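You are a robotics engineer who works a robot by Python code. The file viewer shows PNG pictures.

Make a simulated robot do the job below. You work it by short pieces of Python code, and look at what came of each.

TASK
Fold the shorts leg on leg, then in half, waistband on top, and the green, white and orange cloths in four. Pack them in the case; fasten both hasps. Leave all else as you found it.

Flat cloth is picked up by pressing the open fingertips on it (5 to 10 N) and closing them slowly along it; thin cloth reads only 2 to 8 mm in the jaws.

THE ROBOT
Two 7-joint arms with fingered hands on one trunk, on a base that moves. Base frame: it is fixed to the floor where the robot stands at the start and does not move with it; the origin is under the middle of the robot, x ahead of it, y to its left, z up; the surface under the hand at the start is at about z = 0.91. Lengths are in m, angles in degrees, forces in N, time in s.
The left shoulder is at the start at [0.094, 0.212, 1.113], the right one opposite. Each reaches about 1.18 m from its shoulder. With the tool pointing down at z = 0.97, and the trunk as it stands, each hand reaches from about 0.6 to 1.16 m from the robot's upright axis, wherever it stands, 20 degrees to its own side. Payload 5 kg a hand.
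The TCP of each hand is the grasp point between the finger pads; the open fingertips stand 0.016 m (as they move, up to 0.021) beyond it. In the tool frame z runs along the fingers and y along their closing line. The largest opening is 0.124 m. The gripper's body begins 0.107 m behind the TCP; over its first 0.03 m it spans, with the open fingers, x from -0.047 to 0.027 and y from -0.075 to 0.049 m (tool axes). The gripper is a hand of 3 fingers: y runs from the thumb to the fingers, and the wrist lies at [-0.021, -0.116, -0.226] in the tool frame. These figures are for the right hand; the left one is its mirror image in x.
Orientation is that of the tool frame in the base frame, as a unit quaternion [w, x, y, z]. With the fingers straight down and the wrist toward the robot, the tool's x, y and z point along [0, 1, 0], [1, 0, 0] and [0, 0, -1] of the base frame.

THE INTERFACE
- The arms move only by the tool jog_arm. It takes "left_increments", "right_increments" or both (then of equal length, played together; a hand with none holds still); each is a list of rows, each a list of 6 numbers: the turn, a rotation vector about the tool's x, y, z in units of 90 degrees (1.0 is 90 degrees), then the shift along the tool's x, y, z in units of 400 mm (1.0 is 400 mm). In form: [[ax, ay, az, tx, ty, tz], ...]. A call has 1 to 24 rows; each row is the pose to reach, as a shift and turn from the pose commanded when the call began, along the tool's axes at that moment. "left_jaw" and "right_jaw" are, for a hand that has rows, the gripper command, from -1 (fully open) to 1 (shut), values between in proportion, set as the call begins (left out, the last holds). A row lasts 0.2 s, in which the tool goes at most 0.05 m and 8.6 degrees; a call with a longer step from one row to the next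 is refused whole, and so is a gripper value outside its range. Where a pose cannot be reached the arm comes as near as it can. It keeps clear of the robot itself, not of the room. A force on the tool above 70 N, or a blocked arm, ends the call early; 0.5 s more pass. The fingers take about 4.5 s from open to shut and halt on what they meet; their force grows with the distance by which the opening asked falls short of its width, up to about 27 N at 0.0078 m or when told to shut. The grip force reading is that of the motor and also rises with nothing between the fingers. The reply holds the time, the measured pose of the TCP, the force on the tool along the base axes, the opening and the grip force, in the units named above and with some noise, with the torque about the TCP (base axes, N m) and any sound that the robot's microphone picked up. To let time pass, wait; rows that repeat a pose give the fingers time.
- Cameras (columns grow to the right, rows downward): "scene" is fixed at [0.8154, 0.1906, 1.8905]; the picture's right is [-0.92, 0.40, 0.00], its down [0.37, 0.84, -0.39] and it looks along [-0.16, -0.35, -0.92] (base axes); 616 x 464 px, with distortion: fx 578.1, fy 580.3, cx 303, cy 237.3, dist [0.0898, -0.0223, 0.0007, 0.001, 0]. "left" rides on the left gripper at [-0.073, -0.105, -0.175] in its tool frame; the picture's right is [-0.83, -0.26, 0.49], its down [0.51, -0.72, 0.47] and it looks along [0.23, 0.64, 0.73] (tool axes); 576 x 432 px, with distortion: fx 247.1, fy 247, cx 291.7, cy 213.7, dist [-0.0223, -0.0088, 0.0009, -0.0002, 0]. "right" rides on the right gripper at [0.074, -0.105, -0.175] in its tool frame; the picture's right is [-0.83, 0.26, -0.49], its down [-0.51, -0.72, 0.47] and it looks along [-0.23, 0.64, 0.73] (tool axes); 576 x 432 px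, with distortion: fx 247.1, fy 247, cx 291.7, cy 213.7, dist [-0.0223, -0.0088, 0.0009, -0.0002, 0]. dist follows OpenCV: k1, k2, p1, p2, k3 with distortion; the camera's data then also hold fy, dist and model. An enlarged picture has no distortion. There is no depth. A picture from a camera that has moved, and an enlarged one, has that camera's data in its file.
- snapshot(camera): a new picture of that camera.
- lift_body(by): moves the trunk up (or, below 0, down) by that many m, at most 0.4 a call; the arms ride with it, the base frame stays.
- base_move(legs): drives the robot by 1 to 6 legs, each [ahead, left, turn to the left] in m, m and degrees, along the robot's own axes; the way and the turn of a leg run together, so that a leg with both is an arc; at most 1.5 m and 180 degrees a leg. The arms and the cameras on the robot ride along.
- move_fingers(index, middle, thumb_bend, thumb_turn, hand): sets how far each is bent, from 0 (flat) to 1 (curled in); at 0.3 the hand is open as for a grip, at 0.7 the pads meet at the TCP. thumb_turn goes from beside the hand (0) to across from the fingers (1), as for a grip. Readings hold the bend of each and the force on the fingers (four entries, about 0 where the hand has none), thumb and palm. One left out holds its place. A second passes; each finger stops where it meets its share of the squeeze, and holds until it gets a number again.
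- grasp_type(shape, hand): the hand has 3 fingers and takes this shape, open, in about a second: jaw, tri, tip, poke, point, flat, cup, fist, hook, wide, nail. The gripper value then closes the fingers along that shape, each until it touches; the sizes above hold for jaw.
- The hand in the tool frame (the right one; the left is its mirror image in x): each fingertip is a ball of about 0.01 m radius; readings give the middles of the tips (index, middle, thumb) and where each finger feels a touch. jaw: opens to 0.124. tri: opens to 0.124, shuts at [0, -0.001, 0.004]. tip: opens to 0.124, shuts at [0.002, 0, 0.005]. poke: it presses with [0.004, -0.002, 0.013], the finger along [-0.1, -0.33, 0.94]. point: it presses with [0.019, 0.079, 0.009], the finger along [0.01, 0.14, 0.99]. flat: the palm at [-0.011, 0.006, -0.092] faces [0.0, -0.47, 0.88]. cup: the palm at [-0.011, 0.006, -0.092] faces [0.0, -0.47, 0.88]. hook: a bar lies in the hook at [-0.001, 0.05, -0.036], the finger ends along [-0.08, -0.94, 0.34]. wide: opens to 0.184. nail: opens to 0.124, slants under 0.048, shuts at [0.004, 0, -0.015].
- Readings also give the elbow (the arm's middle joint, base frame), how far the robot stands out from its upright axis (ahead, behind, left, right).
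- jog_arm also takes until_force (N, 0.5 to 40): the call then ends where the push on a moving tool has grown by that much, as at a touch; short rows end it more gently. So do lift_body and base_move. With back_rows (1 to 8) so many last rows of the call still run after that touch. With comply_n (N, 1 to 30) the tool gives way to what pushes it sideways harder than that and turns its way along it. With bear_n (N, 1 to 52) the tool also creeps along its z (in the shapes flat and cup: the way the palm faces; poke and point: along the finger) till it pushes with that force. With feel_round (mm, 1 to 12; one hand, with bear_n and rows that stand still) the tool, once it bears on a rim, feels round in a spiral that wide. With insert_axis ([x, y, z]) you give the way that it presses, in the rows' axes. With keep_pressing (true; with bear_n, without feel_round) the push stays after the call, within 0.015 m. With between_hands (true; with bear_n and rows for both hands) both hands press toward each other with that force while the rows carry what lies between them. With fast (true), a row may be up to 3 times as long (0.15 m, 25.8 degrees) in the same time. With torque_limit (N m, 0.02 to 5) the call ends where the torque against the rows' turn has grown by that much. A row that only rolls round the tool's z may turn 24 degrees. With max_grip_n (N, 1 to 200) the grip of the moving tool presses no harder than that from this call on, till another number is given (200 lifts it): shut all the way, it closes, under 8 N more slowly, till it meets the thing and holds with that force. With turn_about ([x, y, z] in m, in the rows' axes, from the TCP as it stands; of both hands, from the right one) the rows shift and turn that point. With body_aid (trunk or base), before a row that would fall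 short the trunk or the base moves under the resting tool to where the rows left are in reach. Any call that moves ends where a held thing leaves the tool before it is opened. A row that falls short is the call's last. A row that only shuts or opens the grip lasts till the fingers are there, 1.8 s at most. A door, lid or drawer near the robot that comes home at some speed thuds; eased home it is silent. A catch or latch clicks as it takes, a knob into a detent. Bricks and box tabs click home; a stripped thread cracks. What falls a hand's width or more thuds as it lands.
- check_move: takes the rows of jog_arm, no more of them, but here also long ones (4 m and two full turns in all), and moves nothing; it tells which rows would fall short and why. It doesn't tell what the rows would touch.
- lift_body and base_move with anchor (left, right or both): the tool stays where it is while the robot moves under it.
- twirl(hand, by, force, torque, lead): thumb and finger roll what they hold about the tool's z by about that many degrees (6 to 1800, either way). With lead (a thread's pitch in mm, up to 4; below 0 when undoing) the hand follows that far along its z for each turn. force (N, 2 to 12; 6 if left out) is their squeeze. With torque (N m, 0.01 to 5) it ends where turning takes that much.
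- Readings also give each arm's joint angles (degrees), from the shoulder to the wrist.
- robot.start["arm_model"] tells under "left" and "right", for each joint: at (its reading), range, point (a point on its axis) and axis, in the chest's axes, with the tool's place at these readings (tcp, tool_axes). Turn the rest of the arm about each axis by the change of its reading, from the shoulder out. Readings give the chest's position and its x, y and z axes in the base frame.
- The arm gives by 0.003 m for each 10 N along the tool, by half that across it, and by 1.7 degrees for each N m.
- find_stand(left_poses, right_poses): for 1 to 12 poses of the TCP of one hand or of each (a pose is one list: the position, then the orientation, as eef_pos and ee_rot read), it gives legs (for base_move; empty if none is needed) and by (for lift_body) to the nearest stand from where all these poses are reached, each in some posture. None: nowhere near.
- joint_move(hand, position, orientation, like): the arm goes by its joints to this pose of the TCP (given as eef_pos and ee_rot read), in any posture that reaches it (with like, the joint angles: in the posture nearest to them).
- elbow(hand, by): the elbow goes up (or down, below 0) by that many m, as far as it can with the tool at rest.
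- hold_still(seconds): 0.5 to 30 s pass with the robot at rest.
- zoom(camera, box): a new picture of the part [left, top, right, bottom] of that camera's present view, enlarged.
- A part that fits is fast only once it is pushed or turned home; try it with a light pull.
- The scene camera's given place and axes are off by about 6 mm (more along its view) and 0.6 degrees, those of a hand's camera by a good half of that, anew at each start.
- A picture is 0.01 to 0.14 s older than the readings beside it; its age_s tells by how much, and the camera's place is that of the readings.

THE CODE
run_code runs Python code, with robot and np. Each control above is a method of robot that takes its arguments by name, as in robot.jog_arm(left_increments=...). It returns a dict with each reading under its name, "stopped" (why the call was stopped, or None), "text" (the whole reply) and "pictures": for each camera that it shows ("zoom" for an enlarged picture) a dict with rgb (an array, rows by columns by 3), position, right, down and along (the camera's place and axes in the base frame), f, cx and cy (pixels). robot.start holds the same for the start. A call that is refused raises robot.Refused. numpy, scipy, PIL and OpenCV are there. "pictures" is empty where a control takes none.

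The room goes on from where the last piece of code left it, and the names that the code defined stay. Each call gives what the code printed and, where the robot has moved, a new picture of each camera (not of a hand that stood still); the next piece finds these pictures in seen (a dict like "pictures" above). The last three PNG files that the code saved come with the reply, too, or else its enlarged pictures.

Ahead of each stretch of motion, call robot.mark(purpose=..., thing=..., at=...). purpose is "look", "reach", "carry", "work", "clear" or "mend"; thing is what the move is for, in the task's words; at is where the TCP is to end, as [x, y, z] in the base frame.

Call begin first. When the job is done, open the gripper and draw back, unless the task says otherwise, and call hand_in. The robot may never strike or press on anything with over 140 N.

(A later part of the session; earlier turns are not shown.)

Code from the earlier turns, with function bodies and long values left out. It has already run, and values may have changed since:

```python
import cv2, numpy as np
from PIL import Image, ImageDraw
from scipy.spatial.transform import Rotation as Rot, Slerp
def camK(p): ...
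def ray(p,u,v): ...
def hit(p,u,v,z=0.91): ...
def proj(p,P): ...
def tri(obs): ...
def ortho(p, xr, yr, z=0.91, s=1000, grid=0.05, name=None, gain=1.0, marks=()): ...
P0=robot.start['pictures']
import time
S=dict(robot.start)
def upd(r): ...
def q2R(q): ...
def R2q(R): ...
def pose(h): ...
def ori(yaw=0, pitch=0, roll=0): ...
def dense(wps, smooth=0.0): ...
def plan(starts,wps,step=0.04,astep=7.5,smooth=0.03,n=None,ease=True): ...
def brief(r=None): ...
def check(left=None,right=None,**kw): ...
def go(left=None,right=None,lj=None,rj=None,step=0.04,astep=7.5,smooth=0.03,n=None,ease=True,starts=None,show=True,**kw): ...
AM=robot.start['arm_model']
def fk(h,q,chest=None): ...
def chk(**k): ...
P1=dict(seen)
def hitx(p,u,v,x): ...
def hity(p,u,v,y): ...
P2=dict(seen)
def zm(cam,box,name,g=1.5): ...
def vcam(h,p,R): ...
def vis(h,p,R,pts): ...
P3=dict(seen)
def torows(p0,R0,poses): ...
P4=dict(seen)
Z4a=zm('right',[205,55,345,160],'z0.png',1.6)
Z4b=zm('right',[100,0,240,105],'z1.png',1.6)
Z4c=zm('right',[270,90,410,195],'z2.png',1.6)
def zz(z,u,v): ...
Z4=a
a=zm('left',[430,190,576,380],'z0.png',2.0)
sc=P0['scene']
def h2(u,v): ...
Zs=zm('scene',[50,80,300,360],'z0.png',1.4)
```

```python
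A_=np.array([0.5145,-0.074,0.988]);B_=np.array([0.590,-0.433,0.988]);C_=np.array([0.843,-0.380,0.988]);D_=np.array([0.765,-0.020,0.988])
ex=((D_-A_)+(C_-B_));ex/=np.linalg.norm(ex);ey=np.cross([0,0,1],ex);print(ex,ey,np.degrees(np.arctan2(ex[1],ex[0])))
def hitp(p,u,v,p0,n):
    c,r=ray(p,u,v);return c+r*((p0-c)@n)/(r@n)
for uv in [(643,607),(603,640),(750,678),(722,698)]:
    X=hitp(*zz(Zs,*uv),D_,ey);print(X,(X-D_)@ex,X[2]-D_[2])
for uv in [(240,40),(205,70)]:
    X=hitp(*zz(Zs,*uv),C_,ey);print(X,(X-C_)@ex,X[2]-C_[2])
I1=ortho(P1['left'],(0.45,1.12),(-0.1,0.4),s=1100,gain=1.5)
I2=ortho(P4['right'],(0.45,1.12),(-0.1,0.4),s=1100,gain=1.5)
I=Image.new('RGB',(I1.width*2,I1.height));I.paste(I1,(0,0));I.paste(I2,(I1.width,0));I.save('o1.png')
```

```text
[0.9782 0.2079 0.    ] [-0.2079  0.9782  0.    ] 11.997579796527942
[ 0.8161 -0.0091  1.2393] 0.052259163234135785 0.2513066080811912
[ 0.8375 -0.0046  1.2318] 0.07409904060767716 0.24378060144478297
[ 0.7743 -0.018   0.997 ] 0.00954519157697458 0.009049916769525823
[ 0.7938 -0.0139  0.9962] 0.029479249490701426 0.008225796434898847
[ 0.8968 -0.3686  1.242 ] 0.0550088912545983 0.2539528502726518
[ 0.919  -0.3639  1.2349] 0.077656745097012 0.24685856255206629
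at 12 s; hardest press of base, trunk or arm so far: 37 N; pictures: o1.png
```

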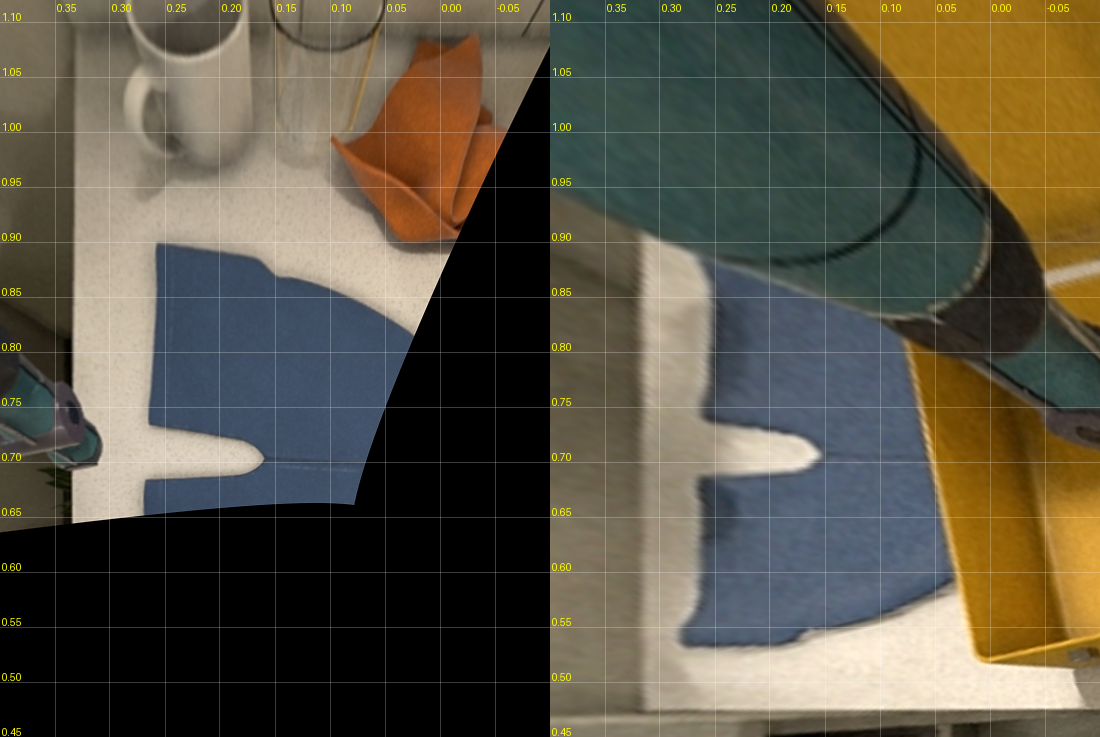

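```python
def fk2(h,q,chest):
    m=AM[h];R=np.eye(3);t=np.zeros(3);pts=[];axs=[]
    for i in range(7):
        p=np.array(m['point'][i]);a=np.array(m['axis'][i]);a=a/np.linalg.norm(a)
        pts.append(R@p+t);axs.append(R@a)
        Ri=cv2.Rodrigues(a*np.radians(q[i]-m['at'][i]))[0]
        t=R@(p-Ri@p)+t;R=R@Ri
    cp,cR=chest
    return cp+cR@(R@np.array(m['tcp'])+t),cR@R@np.array(m['tool_axes']).T,np.array(pts)@cR.T+cp,np.array(axs)@cR.T
def ikstep(h,q,p,R,chest,it=6):
    q=np.array(q,float);lo,hi=np.array(AM[h]['range']).T
    for _ in range(it):
        tp,tR,pts,axs=fk2(h,q,chest)
        e=np.r_[p-tp,0.3*Rot.from_matrix(R@tR.T).as_rotvec()]
        J=np.vstack([np.cross(axs,tp-pts).T,0.3*axs.T])
        dq=J.T@np.linalg.solve(J@J.T+1e-5*np.eye(6),e)
        free=~(((q>=hi-1e-6)&(dq>0))|((q<=lo+1e-6)&(dq<0)))
        if not free.all():
            J=J*free;dq=J.T@np.linalg.solve(J@J.T+1e-4*np.eye(6),e)
        q=np.clip(q+np.degrees(dq),lo,hi)
    tp,tR,pts,axs=fk2(h,q,chest)
    return q,np.linalg.norm(tp-p),pts
def chest_now(): return (np.array(S['chest position']),np.array(S['chest axes']).T)
def chest_at(dx,dy,turn=0,ch=None):
    cp,cR=ch or chest_now();b=np.array(list(S['robot x, y, heading'][:2])+[0]);Z=Rot.from_euler('z',turn,degrees=True).as_matrix()
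    return (Z@(cp-b)+b+np.array([dx,dy,0]),Z@cR)
def boxd(P,c,ax,hs):
    d=np.abs((P-c)@ax)-hs;return np.linalg.norm(np.maximum(d,0),axis=-1)+np.minimum(d.max(-1),0)
ez=np.array([0,0,1.]);la=np.radians(10.5)
lu=np.cos(la)*ez+np.sin(la)*ex;ln=np.cos(la)*ex-np.sin(la)*ez
OBS={'shelf':(np.array([0.25,0.70,1.195]),np.eye(3),np.array([0.62,0.11,0.055])),
 'lowunit':(np.array([0.18,0.56,0.43]),np.eye(3),np.array([0.29,0.25,0.43])),
 'counter':(np.array([0.79,-0.7,0.455]),np.eye(3),np.array([0.31,1.04,0.455])),
 'lwall':(np.array([0,1.3,1]),np.eye(3),np.array([3,0.495,2])),
 'case':((A_+C_)/2-0.039*ez,np.array([ex,ey,ez]).T,np.array([0.13,0.186,0.039])),
 'lid':((C_+D_)/2+0.005*ex+0.13*lu+0.015*ln,np.array([ln,ey,lu]).T,np.array([0.016,0.186,0.132]))}
def spheres(h,pts,p,R):
    sg=1 if h=='right' else -1
    L=[(pts[2],.07),((pts[2]+pts[3])/2,.055),(pts[3],.085),(pts[4],.07),(pts[4]*.62+pts[5]*.38,.088),(pts[4]*.3+pts[5]*.7,.06),(pts[5],.065)]
    for t,rr in [((-.021,-.07,-.17),.045),((-.01,-.02,-.12),.045),((-.005,.025,-.08),.032),((0,-.045,-.07),.025),((.074,-.105,-.175),.025)]:
        L.append((p+R@np.array([sg*t[0],t[1],t[2]]),rr))
    return np.array([a for a,b in L]),np.array([b for a,b in L])
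SN=['sh','upper','elbow','fore0','fore1','fore2','wrist','hand0','hand1','fing','thumb','cam']
def sim(h,wps,q=None,chest=None,chest2=None,start=None,verbose=True):
    q=np.array(S[h+'_joint angles'] if q is None else q,float);ch=chest or chest_now()
    st=start or fk2(h,q,ch)[:2];st=(st[0],Rot.from_matrix(st[1]).as_matrix())
    best={k:(9,'') for k in OBS};err=0
    for w in wps:
        pl=plan({h:st},{h:[w]},step=0.03,astep=6,ease=False,n=12 if chest2 else None)[h]
        for i,(p,R) in enumerate(pl):
            c=ch
            if chest2:
                s=(i+1)/len(pl);c=(ch[0]*(1-s)+chest2[0]*s,Slerp([0,1],Rot.from_matrix([ch[1],chest2[1]]))(s).as_matrix())
            q,e,pts=ikstep(h,q,p,R,c);err=max(err,e)
            C,rr=spheres(h,pts,p,R)
            for k,o in OBS.items():
                d=boxd(C,*o)-rr;j=d.argmin()
                if d[j]<best[k][0]:best[k]=(round(float(d[j]),3),SN[j])
        st=(np.array(w[0],float),w[1])
        if verbose:print('   ',h,np.round(w[0],3),'q',q.round(0),'elbow',pts[3].round(2),'err %.3f'%e)
    if verbose:print('   clear',{k:v for k,v in best.items() if v[0]<0.1})
    return q,best,err
# test against the move that was made
sim('right',[([0.55,-0.5,1.25],ori(-80,10))],q=robot.start['right_joint angles']);print(' real [40.4, 137.0, 13.0, 116.1, 95.1, -97.9, 105.7]')
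sim('left',[([0.7785,0.2625,1.0997],ori(19,4))],q=robot.start['left_joint angles']);print(' real [118.8, 48.6, -55.8, 109.5, 53.1, -107.4, 62.4]')
for d in [(-0.08,-0.22,0),(-0.1,-0.25,15),(-0.05,-0.3,20)]:
    print(d);c2=chest_at(*d)
    ql,_,_=sim('left',[pose('left')],chest2=c2)
    sim('left',[([0.865,0.235,0.93],ori(-15)),([0.71,0.24,1.06],ori(-15,10)),([0.58,0.245,0.94],ori(-15,20))],q=ql,chest=c2)
    qr,_,_=sim('right',[pose('right')],chest2=c2)
    sim('right',[([0.66,0.05,1.1],ori(0)),([0.8,0.055,0.93],ori(0)),([0.71,0.055,1.02],ori(0,10)),([0.635,0.06,0.94],ori(0,20))],q=qr,chest=c2)
```

```text
right [ 0.55 -0.5   1.25] q [ 42. 144.   7. 116.  99. -91. 105.] elbow [ 0.08 -0.49  1.5 ] err 0.000
   clear {}
 real [40.4, 137.0, 13.0, 116.1, 95.1, -97.9, 105.7]
    left [0.778 0.262 1.1  ] q [ 115.   47.  -50.  109.   51. -108.   60.] elbow [0.44 0.54 1.07] err 0.000
   clear {'shelf': (-0.004, 'elbow')}
 real [118.8, 48.6, -55.8, 109.5, 53.1, -107.4, 62.4]
(-0.08, -0.22, 0)
    left [0.802 0.212 1.06 ] q [114.  54. -51.  84.  65. -84.  22.] elbow [0.31 0.36 1.08] err 0.000
   clear {'shelf': (0.009, 'elbow')}
    left [0.865 0.235 0.93 ] q [107.  50. -52.  68.  72. -71.  -3.] elbow [0.34 0.34 1.03] err 0.000
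    left [0.71 0.24 1.06] q [103.  71. -44.  99.  79. -70.   9.] elbow [0.19 0.43 1.07] err 0.000
    left [0.58  0.245 0.94 ] q [ 83.  99. -52. 122.  75. -28.  22.] elbow [-0.01  0.47  1.16] err 0.000
   clear {'shelf': (0.034, 'elbow'), 'lowunit': (0.087, 'elbow'), 'counter': (0.055, 'thumb')}
    right [ 0.581 -0.25   1.2  ] q [-13. 131.  64. 105. 164. -44. -55.] elbow [ 0.28 -0.77  1.33] err 0.000
   clear {}
    right [0.66 0.05 1.1 ] q [ 167.   -4. -115.   84.   99.  -65.   84.] elbow [ 0.38 -0.37  1.42] err 0.000
    right [0.8   0.055 0.93 ] q [ 149.  -10. -124.   64.   92.  -56.   78.] elbow [ 0.45 -0.32  1.28] err 0.000
    right [0.71  0.055 1.02 ] q [ 165.   -8. -124.   86.   84.  -57.   98.] elbow [ 0.39 -0.34  1.4 ] err 0.000
    right [0.635 0.06  0.94 ] q [ 167.  -15. -128.  101.   67.  -61.  127.] elbow [ 0.37 -0.28  1.4 ] err 0.000
   clear {'counter': (0.055, 'thumb'), 'case': (0.044, 'hand1'), 'lid': (0.014, 'hand1')}
(-0.1, -0.25, 15)
    left [0.802 0.212 1.06 ] q [120.  31. -56.  67.  63. -80.  14.] elbow [0.29 0.3  1.1 ] err 0.000
   clear {'shelf': (0.011, 'elbow')}
    left [0.865 0.235 0.93 ] q [116.  23. -55.  45.  71. -69. -16.] elbow [0.33 0.25 1.06] err 0.000
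    left [0.71 0.24 1.06] q [110.  46. -48.  86.  74. -73.   2.] elbow [0.19 0.38 1.05] err 0.000
    left [0.58  0.245 0.94 ] q [ 86.  67. -42. 112.  73. -49.   9.] elbow [-0.    0.44  1.  ] err 0.000
   clear {'lowunit': (0.056, 'elbow'), 'counter': (0.055, 'thumb')}
    right [ 0.581 -0.25   1.2  ] q [  5. 119.  45. 110. 161. -43. -51.] elbow [ 0.29 -0.78  1.32] err 0.000
   clear {}
    right [0.66 0.05 1.1 ] q [ 18. 147.  38.  99. 107. -51.  75.] elbow [ 0.25 -0.63  1.5 ] err 0.351
    right [0.8   0.055 0.93 ] q [ 170.  147.  147.  144.  164.   56. -124.] elbow [-0.15 -0.74  0.8 ] err 0.817
    right [0.71  0.055 1.02 ] q [ 170.  147.  147.  144.  164.   17. -163.] elbow [-0.15 -0.74  0.8 ] err 0.677
    right [0.635 0.06  0.94 ] q [ 170.  147.  147.  144.  164.  -14. -113.] elbow [-0.15 -0.74  0.8 ] err 0.542
   clear {'counter': (0.055, 'thumb'), 'case': (0.044, 'hand1'), 'lid': (0.014, 'hand1')}
(-0.05, -0.3, 20)
    left [0.802 0.212 1.06 ] q [119.  31. -56.  70.  65. -81.  12.] elbow [0.29 0.29 1.09] err 0.000
   clear {'shelf': (0.012, 'elbow')}
    left [0.865 0.235 0.93 ] q [115.  24. -55.  49.  72. -70. -17.] elbow [0.33 0.24 1.05] err 0.000
    left [0.71 0.24 1.06] q [110.  45. -47.  86.  77. -74.  -2.] elbow [0.19 0.35 1.04] err 0.000
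    left [0.58  0.245 0.94 ] q [ 85.  67. -41. 111.  79. -49.   1.] elbow [-0.01  0.4   1.  ] err 0.000
   clear {'lowunit': (0.052, 'elbow'), 'counter': (0.055, 'thumb')}
    right [ 0.581 -0.25   1.2  ] q [ 14. 115.  41. 119. 152. -38. -38.] elbow [ 0.36 -0.83  1.31] err 0.000
   clear {}
    right [0.66 0.05 1.1 ] q [  3. 147.  40.  97.  98. -60.  93.] elbow [ 0.42 -0.61  1.45] err 0.310
    right [0.8   0.055 0.93 ] q [ -66.  147.  147.  100.  164.   70. -172.] elbow [ 0.58 -0.56  1.06] err 0.666
    right [0.71  0.055 1.02 ] q [ -66.  147.  147.  120.  164.   80. -166.] elbow [ 0.58 -0.56  1.06] err 0.582
    right [0.635 0.06  0.94 ] q [ -66.  147.  147.  122.  164.   94. -147.] elbow [ 0.58 -0.56  1.06] err 0.634
   clear {'counter': (0.055, 'thumb'), 'case': (0.044, 'hand1'), 'lid': (0.014, 'hand1')}
at 12 s; hardest press of base, trunk or arm so far: 37 N; pictures: none, as the robot has not moved
```

```python
def ikstep(h,q,p,R,chest,it=8):
    q=np.array(q,float);lo,hi=np.array(AM[h]['range']).T;mid=(lo+hi)/2;hw=(hi-lo)/2
    for k in range(it):
        tp,tR,pts,axs=fk2(h,q,chest)
        e=np.r_[p-tp,0.3*Rot.from_matrix(R@tR.T).as_rotvec()]
        J=np.vstack([np.cross(axs,tp-pts).T,0.3*axs.T])
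        u=(q-mid)/hw
        for _ in range(2):
            w=np.ones(7) if _==0 else np.where(dq*u>0,np.clip((1-np.abs(u))/0.2,0.002,1),1)
            Jp=(w[:,None]*J.T)@np.linalg.inv((J*w)@J.T+2e-5*np.eye(6))
            dq=Jp@e
        if k<3: dq=dq+(np.eye(7)-Jp@J)@(-0.03*u**5)
        m=np.abs(dq).max()
        if m>0.12:dq*=0.12/m
        q=np.clip(q+np.degrees(dq),lo,hi)
    tp,tR,pts,axs=fk2(h,q,chest)
    return q,np.linalg.norm(tp-p)+0.3*Rot.from_matrix(R@tR.T).magnitude(),pts
sim('right',[([0.55,-0.5,1.25],ori(-80,10)),([0.55,-0.5,1.25],ori(-116,-9)),([0.58,-0.4,1.22],ori(-20,0)),([0.58,-0.25,1.2],ori(85,25))],q=robot.start['right_joint angles']);print(' real [40.4, 137.0, 13.0, 116.1, 95.1, -97.9, 105.7] [34.1, 139.1, 11.5, 101.3, 118.4, -106.5, 129.1] [6.8, 109.3, 47.1, 108.4, 163.3, -63.6, -60.7]')
for d in [(-0.08,-0.22,0),(-0.06,-0.22,12)]:
    print(d);c2=chest_at(*d)
    ql,_,_=sim('left',[pose('left')],chest2=c2)
    sim('left',[([0.865,0.235,0.93],ori(-15)),([0.71,0.24,1.06],ori(-15,10)),([0.58,0.245,0.94],ori(-15,20))],q=ql,chest=c2)
    qr,_,_=sim('right',[pose('right')],chest2=c2)
    sim('right',[([0.66,0.05,1.1],ori(0)),([0.8,0.055,0.93],ori(0)),([0.71,0.055,1.02],ori(0,10)),([0.635,0.06,0.94],ori(0,20))],q=qr,chest=c2)
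```

```text
right [ 0.55 -0.5   1.25] q [ 40. 138.  12. 116.  95. -97. 106.] elbow [ 0.1  -0.53  1.47] err 0.000
    right [ 0.55 -0.5   1.25] q [  34.  140.   11.  101.  119. -106.  129.] elbow [ 0.13 -0.52  1.48] err 0.000
    right [ 0.58 -0.4   1.22] q [ 40. 118.  25. 120.  98. -79.  59.] elbow [ 0.11 -0.63  1.35] err 0.000
    right [ 0.58 -0.25  1.2 ] q [ -3. 107.  59. 108. 159. -65. -56.] elbow [ 0.21 -0.66  1.24] err 0.000
   clear {}
 real [40.4, 137.0, 13.0, 116.1, 95.1, -97.9, 105.7] [34.1, 139.1, 11.5, 101.3, 118.4, -106.5, 129.1] [6.8, 109.3, 47.1, 108.4, 163.3, -63.6, -60.7]
(-0.08, -0.22, 0)
    left [0.802 0.212 1.06 ] q [116.  55. -54.  84.  66. -83.  23.] elbow [0.31 0.37 1.09] err 0.000
   clear {'shelf': (0.007, 'elbow')}
    left [0.865 0.235 0.93 ] q [109.  50. -55.  68.  73. -70.  -3.] elbow [0.33 0.34 1.04] err 0.000
    left [0.71 0.24 1.06] q [106.  72. -48.  99.  80. -69.  10.] elbow [0.19 0.44 1.08] err 0.000
    left [0.58  0.245 0.94 ] q [ 87.  99. -56. 122.  75. -29.  22.] elbow [-0.01  0.47  1.15] err 0.000
   clear {'shelf': (0.034, 'elbow'), 'lowunit': (0.096, 'elbow'), 'counter': (0.055, 'thumb')}
    right [ 0.581 -0.25   1.2  ] q [-25. 129.  81. 105. 150. -48. -44.] elbow [ 0.3  -0.78  1.27] err 0.000
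   clear {}
    right [0.66 0.05 1.1 ] q [-35. 147.  94. 101.  72. -84.  83.] elbow [ 0.41 -0.66  1.26] err 0.372
    right [0.8   0.055 0.93 ] q [-49. 147.  94.  90.  61. -87.  88.] elbow [ 0.43 -0.66  1.16] err 0.535
    right [0.71  0.055 1.02 ] q [-49. 147.  94.  98.  54. -92.  93.] elbow [ 0.43 -0.66  1.16] err 0.515
    right [0.635 0.06  0.94 ] q [ -53.  147.   94.  111.   43. -101.  102.] elbow [ 0.43 -0.66  1.13] err 0.505
   clear {'counter': (0.055, 'thumb'), 'case': (0.044, 'hand1'), 'lid': (0.014, 'hand1')}
(-0.06, -0.22, 12)
    left [0.802 0.212 1.06 ] q [119.  40. -58.  80.  65. -82.  22.] elbow [0.31 0.36 1.09] err 0.000
   clear {'shelf': (0.007, 'elbow')}
    left [0.865 0.235 0.93 ] q [112.  35. -58.  64.  72. -70.  -4.] elbow [0.33 0.33 1.04] err 0.000
    left [0.71 0.24 1.06] q [110.  55. -50.  97.  76. -72.  10.] elbow [0.2  0.43 1.06] err 0.000
    left [0.58  0.245 0.94 ] q [ 87.  79. -49. 121.  71. -42.  18.] elbow [0.   0.48 1.06] err 0.000
   clear {'shelf': (0.05, 'elbow'), 'lowunit': (0.095, 'elbow'), 'counter': (0.055, 'thumb')}
    right [ 0.581 -0.25   1.2  ] q [ -7. 113.  64. 114. 149. -47. -40.] elbow [ 0.32 -0.79  1.26] err 0.000
   clear {}
    right [0.66 0.05 1.1 ] q [-29. 147.  84. 101.  77. -89.  92.] elbow [ 0.5  -0.55  1.3 ] err 0.235
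    right [0.8   0.055 0.93 ] q [-47. 147.  84.  88.  61. -83.  86.] elbow [ 0.53 -0.55  1.17] err 0.306
    right [0.71  0.055 1.02 ] q [-40. 147.  84. 102.  58. -91.  96.] elbow [ 0.52 -0.55  1.22] err 0.273
    right [0.635 0.06  0.94 ] q [ -48.  147.   84.  116.   41. -103.  107.] elbow [ 0.53 -0.55  1.16] err 0.293
   clear {'counter': (0.055, 'thumb'), 'case': (0.044, 'hand1'), 'lid': (0.014, 'hand1')}
at 12 s; hardest press of base, trunk or arm so far: 37 N; pictures: none, as the robot has not moved
```

```python
rng=np.random.default_rng(0)
def postures(h,p,R,chest,n=40,show=6):
    lo,hi=np.array(AM[h]['range']).T;out=[]
    for _ in range(n):
        q=rng.uniform(lo*.8+hi*.2,hi*.8+lo*.2)
        q,e,pts=ikstep(h,q,np.array(p,float),R,chest,it=60)
        if e<1e-3:
            C,rr=spheres(h,pts,np.array(p,float),R);cl=min(float((boxd(C[:7],*o)-rr[:7]).min()) for o in OBS.values())
            out.append((float(np.minimum(q-lo,hi-q).min()),cl,q,pts[3]))
    out.sort(key=lambda a:-a[0])
    for m,cl,q,e in out[:show]:print('  margin %.0f clear %.3f'%(m,cl),q.round(0),e.round(2))
    return out
for d in [(-0.05,-0.2,24)]:
    print(d);c2=chest_at(*d)
    ql,_,_=sim('left',[pose('left')],chest2=c2)
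    sim('left',[([0.865,0.235,0.93],ori(-15)),([0.71,0.24,1.06],ori(-15,10)),([0.58,0.245,0.94],ori(-15,20))],q=ql,chest=c2)
    qr,_,_=sim('right',[pose('right')],chest2=c2)
    sim('right',[([0.66,0.05,1.1],ori(0)),([0.8,0.055,0.93],ori(0)),([0.71,0.055,1.02],ori(0,10)),([0.635,0.06,0.94],ori(0,20))],q=qr,chest=c2)
    o=postures('right',[0.8,0.055,0.93],ori(5),c2,show=14)
```

```text
(-0.05, -0.2, 24)
    left [0.802 0.212 1.06 ] q [121.  23. -61.  74.  64. -81.  22.] elbow [0.3  0.36 1.1 ] err 0.000
   clear {'shelf': (0.007, 'elbow')}
    left [0.865 0.235 0.93 ] q [115.  17. -61.  56.  71. -69.  -6.] elbow [0.33 0.32 1.05] err 0.000
    left [0.71 0.24 1.06] q [113.  38. -54.  92.  73. -72.  10.] elbow [0.2  0.44 1.05] err 0.000
    left [0.58  0.245 0.94 ] q [ 93.  58. -50. 118.  65. -52.  17.] elbow [0.02 0.49 0.98] err 0.000
   clear {'shelf': (0.088, 'elbow'), 'lowunit': (0.039, 'elbow'), 'counter': (0.055, 'thumb')}
    right [ 0.581 -0.25   1.2  ] q [ 13.  93.  53. 119. 135. -59. -27.] elbow [ 0.35 -0.77  1.16] err 0.000
   clear {}
    right [0.66 0.05 1.1 ] q [-28. 147.  82. 107.  77. -95.  94.] elbow [ 0.56 -0.41  1.3 ] err 0.000
    right [0.8   0.055 0.93 ] q [-49. 146.  86.  93.  59. -86.  85.] elbow [ 0.6  -0.4   1.16] err 0.000
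    right [0.71  0.055 1.02 ] q [-41. 146.  86. 109.  56. -97.  96.] elbow [ 0.59 -0.41  1.21] err 0.000
    right [0.635 0.06  0.94 ] q [ -57.  147.   92.  122.   34. -112.  103.] elbow [ 0.6  -0.39  1.1 ] err 0.037
   clear {'counter': (0.055, 'thumb'), 'case': (0.025, 'elbow'), 'lid': (0.014, 'hand1')}
  margin 24 clear 0.012 [120.  34. -78.  94.  50. -91.  75.] [ 0.6  -0.41  1.08]
  margin 24 clear 0.005 [ 119.   34.  -77.   94. -130.   91. -106.] [ 0.6  -0.4   1.08]
  margin 23 clear 0.001 [ 118.   34.  -76.   94. -131.   92. -106.] [ 0.6  -0.4   1.07]
  margin 20 clear -0.030 [114.  33. -69.  94.  45. -95.  71.] [ 0.6  -0.4   1.04]
  margin 12 clear -0.091 [ 103.   27.  -52.   94.   34. -103.   62.] [ 0.58 -0.36  0.97]
  margin 12 clear -0.090 [ 102.   27.  -52.   94.   33. -103.   61.] [ 0.58 -0.36  0.96]
  margin 10 clear -0.086 [  99.   25.  -47.   94.   29. -105.   58.] [ 0.57 -0.35  0.94]
  margin 9 clear -0.083 [  98.   23.  -44.   94.   27. -106.   56.] [ 0.57 -0.34  0.93]
  margin 9 clear -0.082 [  98.   23.  -44.   94. -154.  106. -124.] [ 0.57 -0.34  0.93]
  margin 8 clear -0.083 [  95.   21.  -40.   94.   23. -107.   53.] [ 0.56 -0.32  0.91]
  margin 7 clear -0.093 [  94.   19.  -38.   94.   20. -108.   51.] [ 0.55 -0.31  0.9 ]
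  margin 7 clear -0.059 [  83.  -16.    2.   94.  -29. -105.    9.] [ 0.4  -0.08  0.83]
  margin 5 clear -0.077 [  84.   -4.  -10.   94.  -13. -110.   22.] [ 0.46 -0.17  0.83]
  margin 5 clear -0.067 [  83.  -10.   -4.   94.  159.  108. -165.] [ 0.43 -0.12  0.83]
at 12 s; hardest press of base, trunk or arm so far: 37 N; pictures: none, as the robot has not moved
```

```python
def chest_model(bx,by,hd,lift):
    s=1-lift/0.261;Z=Rot.from_euler('z',hd,degrees=True).as_matrix()
    return (Z@np.array([0.0775*s,0,1.1244+lift])+np.array([bx,by,0]),Z@Rot.from_euler('y',34.85*s,degrees=True).as_matrix())
def score(h,p,R,ch,seeds):
    lo,hi=np.array(AM[h]['range']).T;best=(-99,None)
    for q in seeds:
        q,e,pts=ikstep(h,q,np.array(p,float),R,ch,it=22)
        if e<2e-3:
            C,rr=spheres(h,pts,np.array(p,float),R);cl=min(float((boxd(C[:7],*o)-rr[:7]).min()) for o in OBS.values())
            m=float(np.minimum(q-lo,hi-q).min());s=min(m/3,cl*100)
            if s>best[0]:best=(round(s,1),q.round(0),pts[3].round(2))
    return best
seeds=[[70,20,-30,90,40,-70,30],[100,35,-65,90,60,-75,40],[130,30,-95,90,75,-70,60]]
t0=time.time();res=[]
for lift in (0,0.13,0.24):
  for (bx,by,hd) in [(-0.1,-0.05,0),(-0.1,-0.12,15),(-0.15,-0.15,20),(0.0,-0.12,15),(-0.05,-0.2,24),(0.0,-0.02,10)]:
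    ch=chest_model(bx,by,hd,lift)
    sR=[score('right',p,ori(5),ch,seeds)[0] for p in ([0.8,0.055,0.93],[0.6,0.06,0.93])]
    sL=[score('left',p,ori(0),ch,seeds)[0] for p in ([0.865,0.235,0.93],[0.57,0.245,0.93])]
    print(lift,(bx,by,hd),sR,sL)
print(time.time()-t0)
```

```text
0 (-0.1, -0.05, 0) [5.2, 10.4] [8.6, 0.5]
0 (-0.1, -0.12, 15) [5.2, 9.4] [11.8, 4.4]
0 (-0.15, -0.15, 20) [5.2, 9.9] [10.1, 7.2]
0 (0.0, -0.12, 15) [5.2, 5.6] [8.5, 2.3]
0 (-0.05, -0.2, 24) [5.2, 7.3] [14.0, 7.4]
0 (0.0, -0.02, 10) [5.2, 3.6] [5.1, 2.3]
0.13 (-0.1, -0.05, 0) [5.2, 12.6] [8.0, 3.8]
0.13 (-0.1, -0.12, 15) [5.2, 11.5] [13.9, 2.5]
0.13 (-0.15, -0.15, 20) [5.2, 12.7] [-99, 3.7]
0.13 (0.0, -0.12, 15) [5.2, 7.5] [8.6, 2.4]
0.13 (-0.05, -0.2, 24) [5.2, 10.4] [12.6, 4.7]
0.13 (0.0, -0.02, 10) [5.2, 5.5] [5.8, 0.4]
0.24 (-0.1, -0.05, 0) [5.2, 10.6] [13.9, 2.3]
0.24 (-0.1, -0.12, 15) [5.2, 10.1] [6.2, 10.4]
0.24 (-0.15, -0.15, 20) [5.2, 10.4] [-99, 12.8]
0.24 (0.0, -0.12, 15) [5.2, 9.5] [13.0, 7.2]
0.24 (-0.05, -0.2, 24) [5.2, 9.8] [4.5, 12.0]
0.24 (0.0, -0.02, 10) [5.2, 8.6] [11.6, 2.7]
1.5789668560028076
at 12 s; hardest press of base, trunk or arm so far: 37 N; pictures: none, as the robot has not moved
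```

```python
def leg_to(x,y,hd):
    bx,by,bh=S['robot x, y, heading'];th=np.radians(hd-bh);d=np.array([x-bx,y-by])
    a=-(np.radians(bh)+th/2);v=np.array([[np.cos(a),-np.sin(a)],[np.sin(a),np.cos(a)]])@d/np.sinc(th/2/np.pi)
    return [float(v[0]),float(v[1]),float(hd-bh)]
robot.mark(purpose='reach',thing='shorts',at=[0.80,0.21,1.06])
r=upd(robot.base_move(legs=[leg_to(-0.06,-0.17,18)],anchor='both'));brief(r)
print(S['robot x, y, heading'],S['left_elbow'],S['right_elbow'])
if not r['stopped']:
    r=upd(robot.lift_body(by=0.15,anchor='both'));brief(r)
    print(S['chest position'],S['chest axes'],S['left_elbow'],S['right_elbow'],S['trunk travel left (down, up)'])
```

```text
t 16.6 stopped: None
  left [0.7986 0.2144 1.0603] y [1. 0. 0.] z [ 0. -0. -1.] F [0.0, 0.0, 0.3] open 0.1239 grip 0.1 ff [0.0, 0.0, 0.0, 0.0, 0.0, 0.0] j [119.3, 27.9, -57.7, 77.0, 61.7, -83.6, 23.7]
  right [ 0.5778 -0.2481  1.1999] y [0.08 0.9  0.42] z [ 0.04  0.42 -0.91] F [0.0, 0.0, -0.2] open 0.1239 grip 0.0 ff [0.1, 0.0, 0.0, 0.0, 0.1, 0.0] j [16.7, 102.5, 42.0, 114.8, 147.6, -53.6, -40.3]
  | hardest press of base, trunk or arm so far: 37 N
  | stops so far: 1
[-0.0651, -0.1738, 18.0] [0.3129, 0.3798, 1.089] [0.297, -0.764, 1.225]
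t 19.5 stopped: None
  left [0.7986 0.2137 1.0593] y [ 1.  0. -0.] z [ 0. -0. -1.] F [0.6, 0.0, 0.1] open 0.1239 grip 0.0 ff [0.0, 0.1, 0.0, 0.0, 0.1, 0.0] j [101.7, 28.6, -62.8, 75.4, 58.1, -72.0, 23.8]
  right [ 0.5777 -0.2488  1.199 ] y [0.08 0.9  0.42] z [ 0.04  0.42 -0.91] F [0.0, 0.1, 0.1] open 0.1239 grip 0.0 ff [0.0, 0.0, 0.1, 0.0, 0.1, 0.0] j [-0.5, 100.3, 32.5, 118.4, 146.4, -43.1, -53.5]
  | hardest press of base, trunk or arm so far: 37 N
  | stops so far: 1
[-0.0171, -0.1583, 1.2679] [[0.8579, 0.2814, -0.43], [-0.3116, 0.9502, 0.0001], [0.4086, 0.1339, 0.9028]] [0.2771, 0.3728, 1.1721] [0.2812, -0.7749, 1.3399] [-0.452, 0.111]
at 19 s; hardest press of base, trunk or arm so far: 37 N; pictures: scene, right
```

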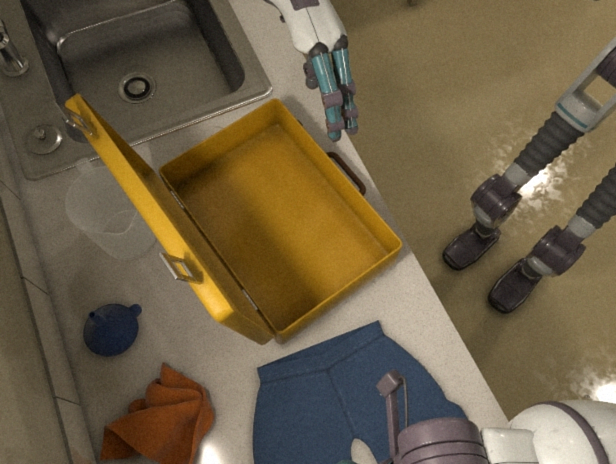

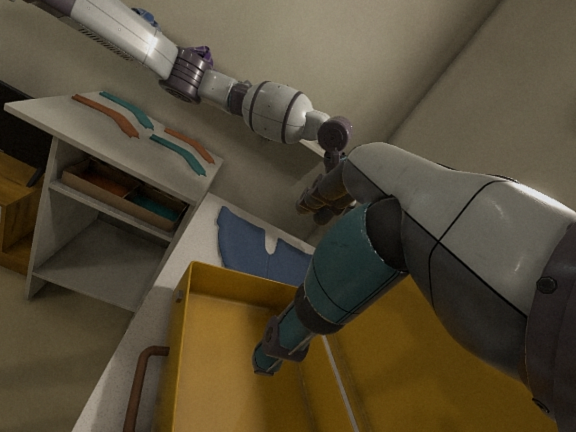

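```python
ch=chest_now()
def jsim(h,q0,q1,ch=None):
    ch=ch or chest_now();best={k:(9,'') for k in OBS}
    for s in np.linspace(0,1,15):
        q=np.array(q0)*(1-s)+np.array(q1)*s;p,R,pts,_=fk2(h,q,ch);C,rr=spheres(h,pts,p,R)
        for k,o in OBS.items():
            d=boxd(C,*o)-rr;j=d.argmin()
            if d[j]<best[k][0]:best[k]=(round(float(d[j]),3),SN[j])
        if int(round(s*14))%2==0:print('    ',p.round(2),pts[3].round(2))
    print('   clear',{k:v for k,v in best.items() if v[0]<0.1})
for seed in ([90,25,-60,90,55,-70,40],[110,25,-85,90,65,-65,50]):
    q1,e,pts=ikstep('right',seed,np.array([0.68,0.0,1.1]),ori(5),ch,it=30);print(q1.round(0),e,pts[3])
    jsim('right',S['right_joint angles'],q1)
    sim('right',[([0.792,0.055,0.97],ori(0)),([0.792,0.055,0.93],ori(0)),([0.71,0.055,1.02],ori(0,10)),([0.635,0.06,0.94],ori(0,20))],q=q1)
sim('left',[([0.857,0.235,0.93],ori(-8)),([0.71,0.24,1.06],ori(-8,10)),([0.58,0.245,0.94],ori(-8,20))]);
```

```text
[ 100.   32.  -62.  108.   44. -105.   72.] 3.0446376183926937e-16 [ 0.5273 -0.4403  1.1596]
     [ 0.58 -0.25  1.2 ] [ 0.28 -0.78  1.34]
     [ 0.58 -0.32  1.15] [ 0.25 -0.8   1.27]
     [ 0.59 -0.34  1.09] [ 0.25 -0.79  1.19]
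     [ 0.6  -0.32  1.04] [ 0.28 -0.76  1.12]
     [ 0.62 -0.26  1.  ] [ 0.34 -0.7   1.07]
     [ 0.64 -0.17  1.  ] [ 0.41 -0.62  1.06]
     [ 0.66 -0.08  1.03] [ 0.48 -0.53  1.09]
     [ 0.68 -0.    1.1 ] [ 0.53 -0.44  1.16]
   clear {'counter': (0.079, 'elbow'), 'case': (0.043, 'fing'), 'lid': (0.058, 'fing')}
    right [0.792 0.055 0.97 ] q [ 97.  24. -70.  85.  37. -89.  72.] elbow [ 0.53 -0.38  1.13] err 0.000
    right [0.792 0.055 0.93 ] q [ 95.  24. -72.  84.  35. -86.  73.] elbow [ 0.52 -0.38  1.11] err 0.000
    right [0.71  0.055 1.02 ] q [ 99.  27. -74. 104.  30. -98.  82.] elbow [ 0.53 -0.4   1.14] err 0.000
    right [0.635 0.06  0.94 ] q [  94.   27.  -85.  113.   14. -103.   94.] elbow [ 0.52 -0.4   1.1 ] err 0.000
   clear {'counter': (0.055, 'thumb'), 'case': (0.031, 'fore1'), 'lid': (0.013, 'fing')}
[118.  37. -86. 108.  57. -91.  83.] 6.337170505696587e-16 [ 0.5307 -0.4709  1.2831]
     [ 0.58 -0.25  1.2 ] [ 0.28 -0.78  1.34]
     [ 0.58 -0.31  1.15] [ 0.25 -0.8   1.27]
     [ 0.59 -0.32  1.1 ] [ 0.26 -0.79  1.2 ]
     [ 0.59 -0.28  1.06] [ 0.3  -0.76  1.14]
     [ 0.6  -0.21  1.03] [ 0.36 -0.7   1.11]
     [ 0.62 -0.12  1.03] [ 0.44 -0.63  1.12]
     [ 0.64 -0.05  1.05] [ 0.5  -0.55  1.19]
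     [ 0.68 -0.    1.1 ] [ 0.53 -0.47  1.28]
   clear {'case': (0.064, 'fing'), 'lid': (0.065, 'fing')}
    right [0.792 0.055 0.97 ] q [111.  27. -90.  85.  49. -80.  81.] elbow [ 0.54 -0.39  1.22] err 0.000
    right [0.792 0.055 0.93 ] q [108.  26. -91.  84.  47. -78.  83.] elbow [ 0.54 -0.39  1.2 ] err 0.000
    right [0.71  0.055 1.02 ] q [113.  29. -91. 104.  40. -91.  93.] elbow [ 0.54 -0.41  1.24] err 0.000
    right [0.635 0.06  0.94 ] q [ 107.   26. -100.  113.   24.  -99.  107.] elbow [ 0.54 -0.39  1.19] err 0.000
   clear {'counter': (0.055, 'thumb'), 'case': (0.044, 'hand1'), 'lid': (0.013, 'fing')}
    left [0.857 0.235 0.93 ] q [ 97.  21. -64.  55.  63. -58.   3.] elbow [0.31 0.32 1.13] err 0.000
    left [0.71 0.24 1.06] q [ 94.  44. -59.  96.  59. -63.  21.] elbow [0.17 0.45 1.14] err 0.000
    left [0.58  0.245 0.94 ] q [ 72.  60. -57. 117.  41. -43.  36.] elbow [0.   0.49 1.09] err 0.000
   clear {'shelf': (0.022, 'elbow'), 'counter': (0.055, 'thumb')}
at 19 s; hardest press of base, trunk or arm so far: 37 N; pictures: none, as the robot has not moved
```

```python
def jaw(o): return 1-o/0.062
robot.mark(purpose='reach',thing='shorts',at=[0.792,0.055,0.96])
r=upd(robot.joint_move(hand='right',position=[0.68,0.0,1.14],orientation=[float(v) for v in R2q(ori(5))],like=[122,38,-88,108,59,-91,82]));brief(r)
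print(S['right_elbow'])
if not r['stopped']:
    r=go(left=[([0.855,0.235,0.975],ori(-8))],right=[([0.74,0.05,1.05],ori(2)),([0.79,0.057,0.975],ori(0))],lj=jaw(0.042),rj=jaw(0.042),step=0.03)
    print(S['left_fingertips'],S['right_fingertips'],S['left_elbow'],S['right_elbow'])
```

```text
t 26.9 stopped: None
  left [0.7988 0.2143 1.0608] y [1. 0. 0.] z [ 0. -0. -1.] F [0.1, -0.1, 0.3] open 0.1239 grip 0.0 ff [0.1, 0.1, 0.0, 0.0, 0.0, 0.1] j [101.9, 28.7, -63.1, 75.4, 58.3, -71.9, 23.8]
  right [0.6804 0.0001 1.1401] y [ 1.    0.08 -0.  ] z [-0. -0. -1.] F [0.4, 0.0, -0.5] open 0.1239 grip 0.1 ff [0.0, 0.0, 0.0, 0.0, 0.0, 0.0] j [120.3, 36.0, -83.0, 107.0, 59.9, -93.5, 81.1]
  | hardest press of base, trunk or arm so far: 37 N
  | stops so far: 1
[0.53, -0.467, 1.2989]
t 29.0 stopped: None
  left [0.8551 0.2346 0.9746] y [ 0.99 -0.14  0.  ] z [ 0. -0. -1.] F [0.0, -0.3, 0.0] open 0.0414 grip 0.1 ff [0.1, 0.1, 0.0, 0.1, 0.1, 0.1] j [99.1, 22.0, -62.5, 57.4, 63.1, -61.9, 4.1]
  right [0.7899 0.0578 0.9756] y [1. 0. 0.] z [ 0.  0. -1.] F [0.0, -0.4, 0.2] open 0.0423 grip 0.0 ff [0.1, 0.0, 0.1, 0.0, 0.0, 0.0] j [109.9, 26.3, -88.8, 85.6, 48.5, -81.0, 80.8]
  | left joints allow a turn about the tool's z of: [40.0, -50.0]
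  | right joints allow a turn about the tool's z of: [50.0, -150.0]
  | hardest press of base, trunk or arm so far: 37 N
  | stops so far: 1
[[-0.0088, 0.029, 0.0053], [0.0141, 0.0299, 0.005], [-0.0007, -0.0328, 0.0033]] [[0.0077, 0.0301, 0.0053], [-0.0151, 0.031, 0.0047], [0.0004, -0.0316, 0.0037]] [0.3071, 0.3289, 1.147] [0.5419, -0.387, 1.2169]
at 29 s; hardest press of base, trunk or arm so far: 37 N; pictures: scene, right, left
```

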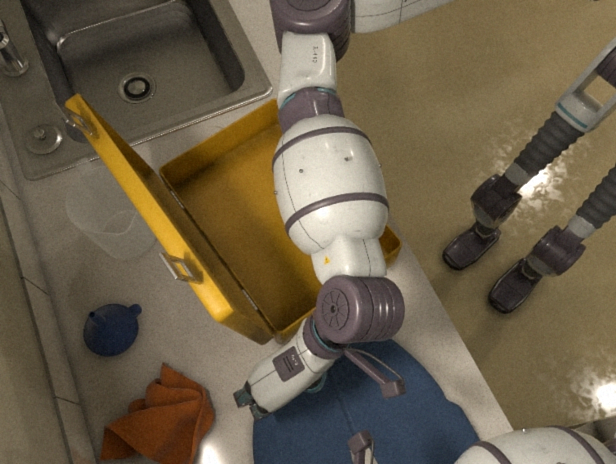

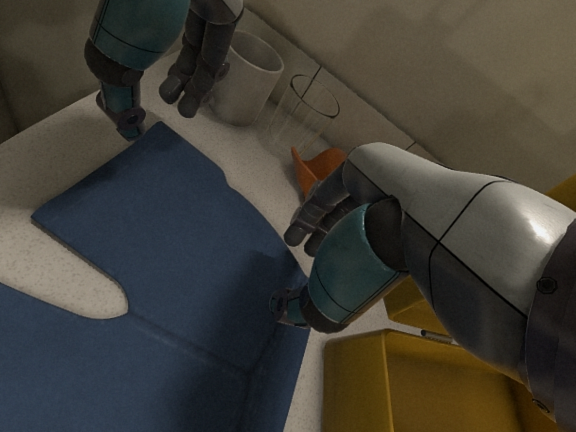

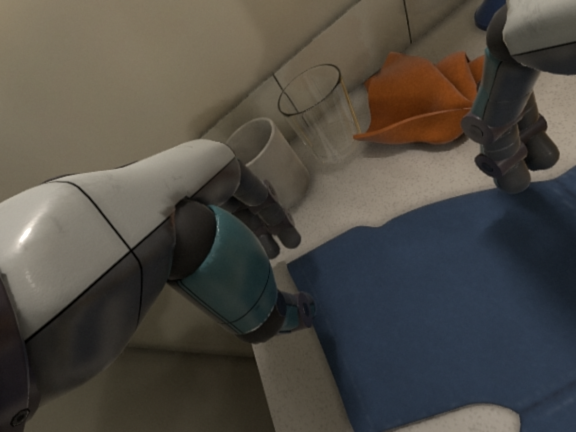

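```python
P5=dict(seen)
def tips(h):
    p,R=pose(h);return [p+R@np.array(t) for t in S[h+'_fingertips']]
def side(ims,name):
    I=Image.new('RGB',(sum(i.width for i in ims),max(i.height for i in ims)));x=0
    for i in ims:I.paste(i,(x,0));x+=i.width
    I.save(name)
print('hem outer',tri([(P5['right'],161,122),(P5['left'],287,264),(P1['left'],*h2(720,478))]))
print('hem inner',tri([(P5['right'],31,217),(P1['left'],*h2(730,703))]))
print('crotch',tri([(P5['right'],129,312),(P1['left'],*h2(930,772)),(P0['left'],*h2(853,750))]))
m=tips('left')+tips('right')
side([ortho(P5[c],(0.62,1.0),(-0.06,0.36),z=0.913,s=1500,gain=1.9,marks=m) for c in ('left','right')],'o1.png')
```

```text
hem outer (array([0.8902, 0.2477, 0.9266]), [0.007570042356751071, 0.003785783672191259, 0.003835731102093347])
hem inner (array([0.7378, 0.254 , 0.9253]), [0.008021052707644062, 0.00802105270764428])
crotch (array([0.7001, 0.1519, 1.012 ]), [0.008531702274953435, 0.005220140719261443, 0.0033806807686203645])
at 29 s; hardest press of base, trunk or arm so far: 37 N; pictures: o1.png
```

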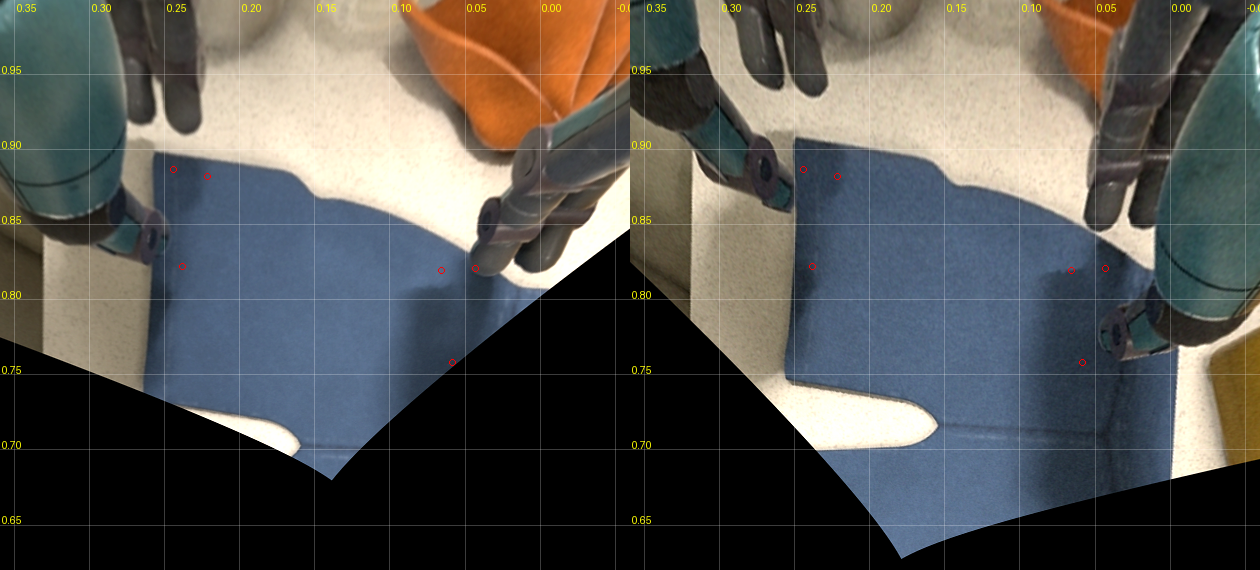

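```python
Z6=[0.0]*6
def still(hands,n=3,jw=None,show=True,**kw):
    a={h+'_increments':[Z6]*n for h in hands}
    if jw is not None:
        for h in hands:a[h+'_jaw']=jw
    r=upd(robot.jog_arm(**a,**kw))
    if show:brief(r)
    return r
robot.mark(purpose='reach',thing='shorts',at=[0.792,0.057,0.925])
r=go(left=[([0.857,0.232,0.938],ori(-8))],right=[([0.793,0.057,0.938],ori(0))],step=0.02,show=False)
r=still(['left','right'],n=6,bear_n=7)
print(tips('left'),tips('right'))
```

```text
t 31.6 stopped: None
  left [0.8562 0.2317 0.9246] y [ 0.99 -0.14  0.  ] z [ 0.  0. -1.] F [-0.5, 0.0, 5.8] open 0.0441 grip 0.1 ff [0.0, 0.1, 0.0, 0.1, 0.0, 0.0] j [96.0, 20.9, -62.9, 55.2, 62.0, -58.2, 3.1]
  right [0.7928 0.0561 0.9265] y [1.   0.   0.01] z [ 0.01  0.   -1.  ] F [1.1, -0.7, 6.1] open 0.0435 grip 0.1 ff [0.1, 0.0, 0.0, 0.0, 0.0, 0.1] j [106.9, 25.9, -90.7, 83.9, 45.8, -77.7, 82.3]
  | left joints allow a turn about the tool's z of: [40.0, -50.0]
  | right joints allow a turn about the tool's z of: [50.0, -150.0]
  | hardest press of base, trunk or arm so far: 37 N
  | stops so far: 1
[array([0.8846, 0.2195, 0.9192]), array([0.8875, 0.2438, 0.9197]), array([0.8247, 0.236 , 0.9217])] [array([0.8235, 0.0651, 0.9215]), array([0.8239, 0.0411, 0.922 ]), array([0.7612, 0.0564, 0.9226])]
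at 32 s; hardest press of base, trunk or arm so far: 37 N; pictures: scene, right, left
```

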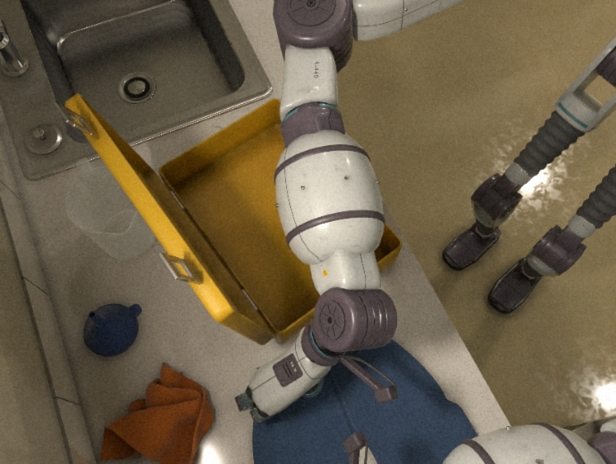

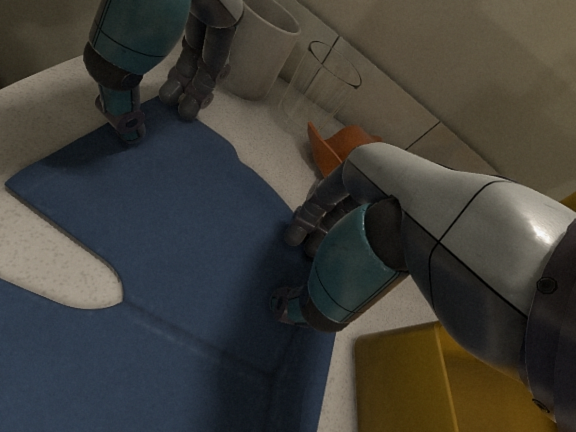

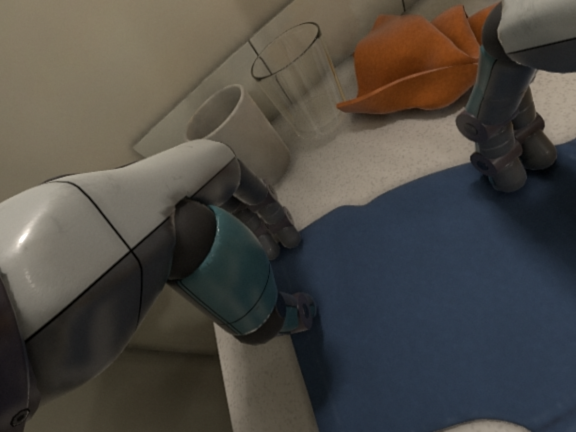

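```python
P6=dict(seen)
robot.mark(purpose='work',thing='shorts',at=[0.793,0.056,0.926])
r=still(['left','right'],n=3,jw=1,bear_n=7)
print(tips('left'),tips('right'))
a=zm('right',[60,40,260,190],'z0.png',2.2);b=zm('left',[416,80,576,230],'z1.png',2.2)
```

```text
t 34.6 stopped: None
  left [0.8559 0.2298 0.925 ] y [ 0.99 -0.14  0.  ] z [ 0. -0. -1.] F [0.0, -3.2, 6.9] open 0.0 grip 26.7 ff [0.0, 0.1, 0.0, 0.0, 0.0, 0.0] j [95.9, 20.9, -62.8, 55.5, 61.9, -58.2, 3.3]
  right [0.7922 0.0581 0.9268] y [1.   0.   0.01] z [ 0.01  0.   -1.  ] F [1.0, 3.6, 5.6] open 0.0 grip 26.9 ff [0.1, 0.0, 0.0, 0.0, 0.2, 0.0] j [106.8, 25.8, -90.6, 83.9, 45.8, -77.6, 82.3]
  | left joints allow a turn about the tool's z of: [40.0, -50.0]
  | right joints allow a turn about the tool's z of: [50.0, -150.0]
  | hardest press of base, trunk or arm so far: 37 N
  | stops so far: 1
[array([0.86  , 0.2225, 0.9199]), array([0.8616, 0.2441, 0.9208]), array([0.8436, 0.2319, 0.9207])] [array([0.7984, 0.0636, 0.9212]), array([0.7959, 0.0427, 0.9215]), array([0.7811, 0.0565, 0.9222])]
at 35 s; hardest press of base, trunk or arm so far: 37 N; pictures: scene, right, left, z0.png, z1.png
```

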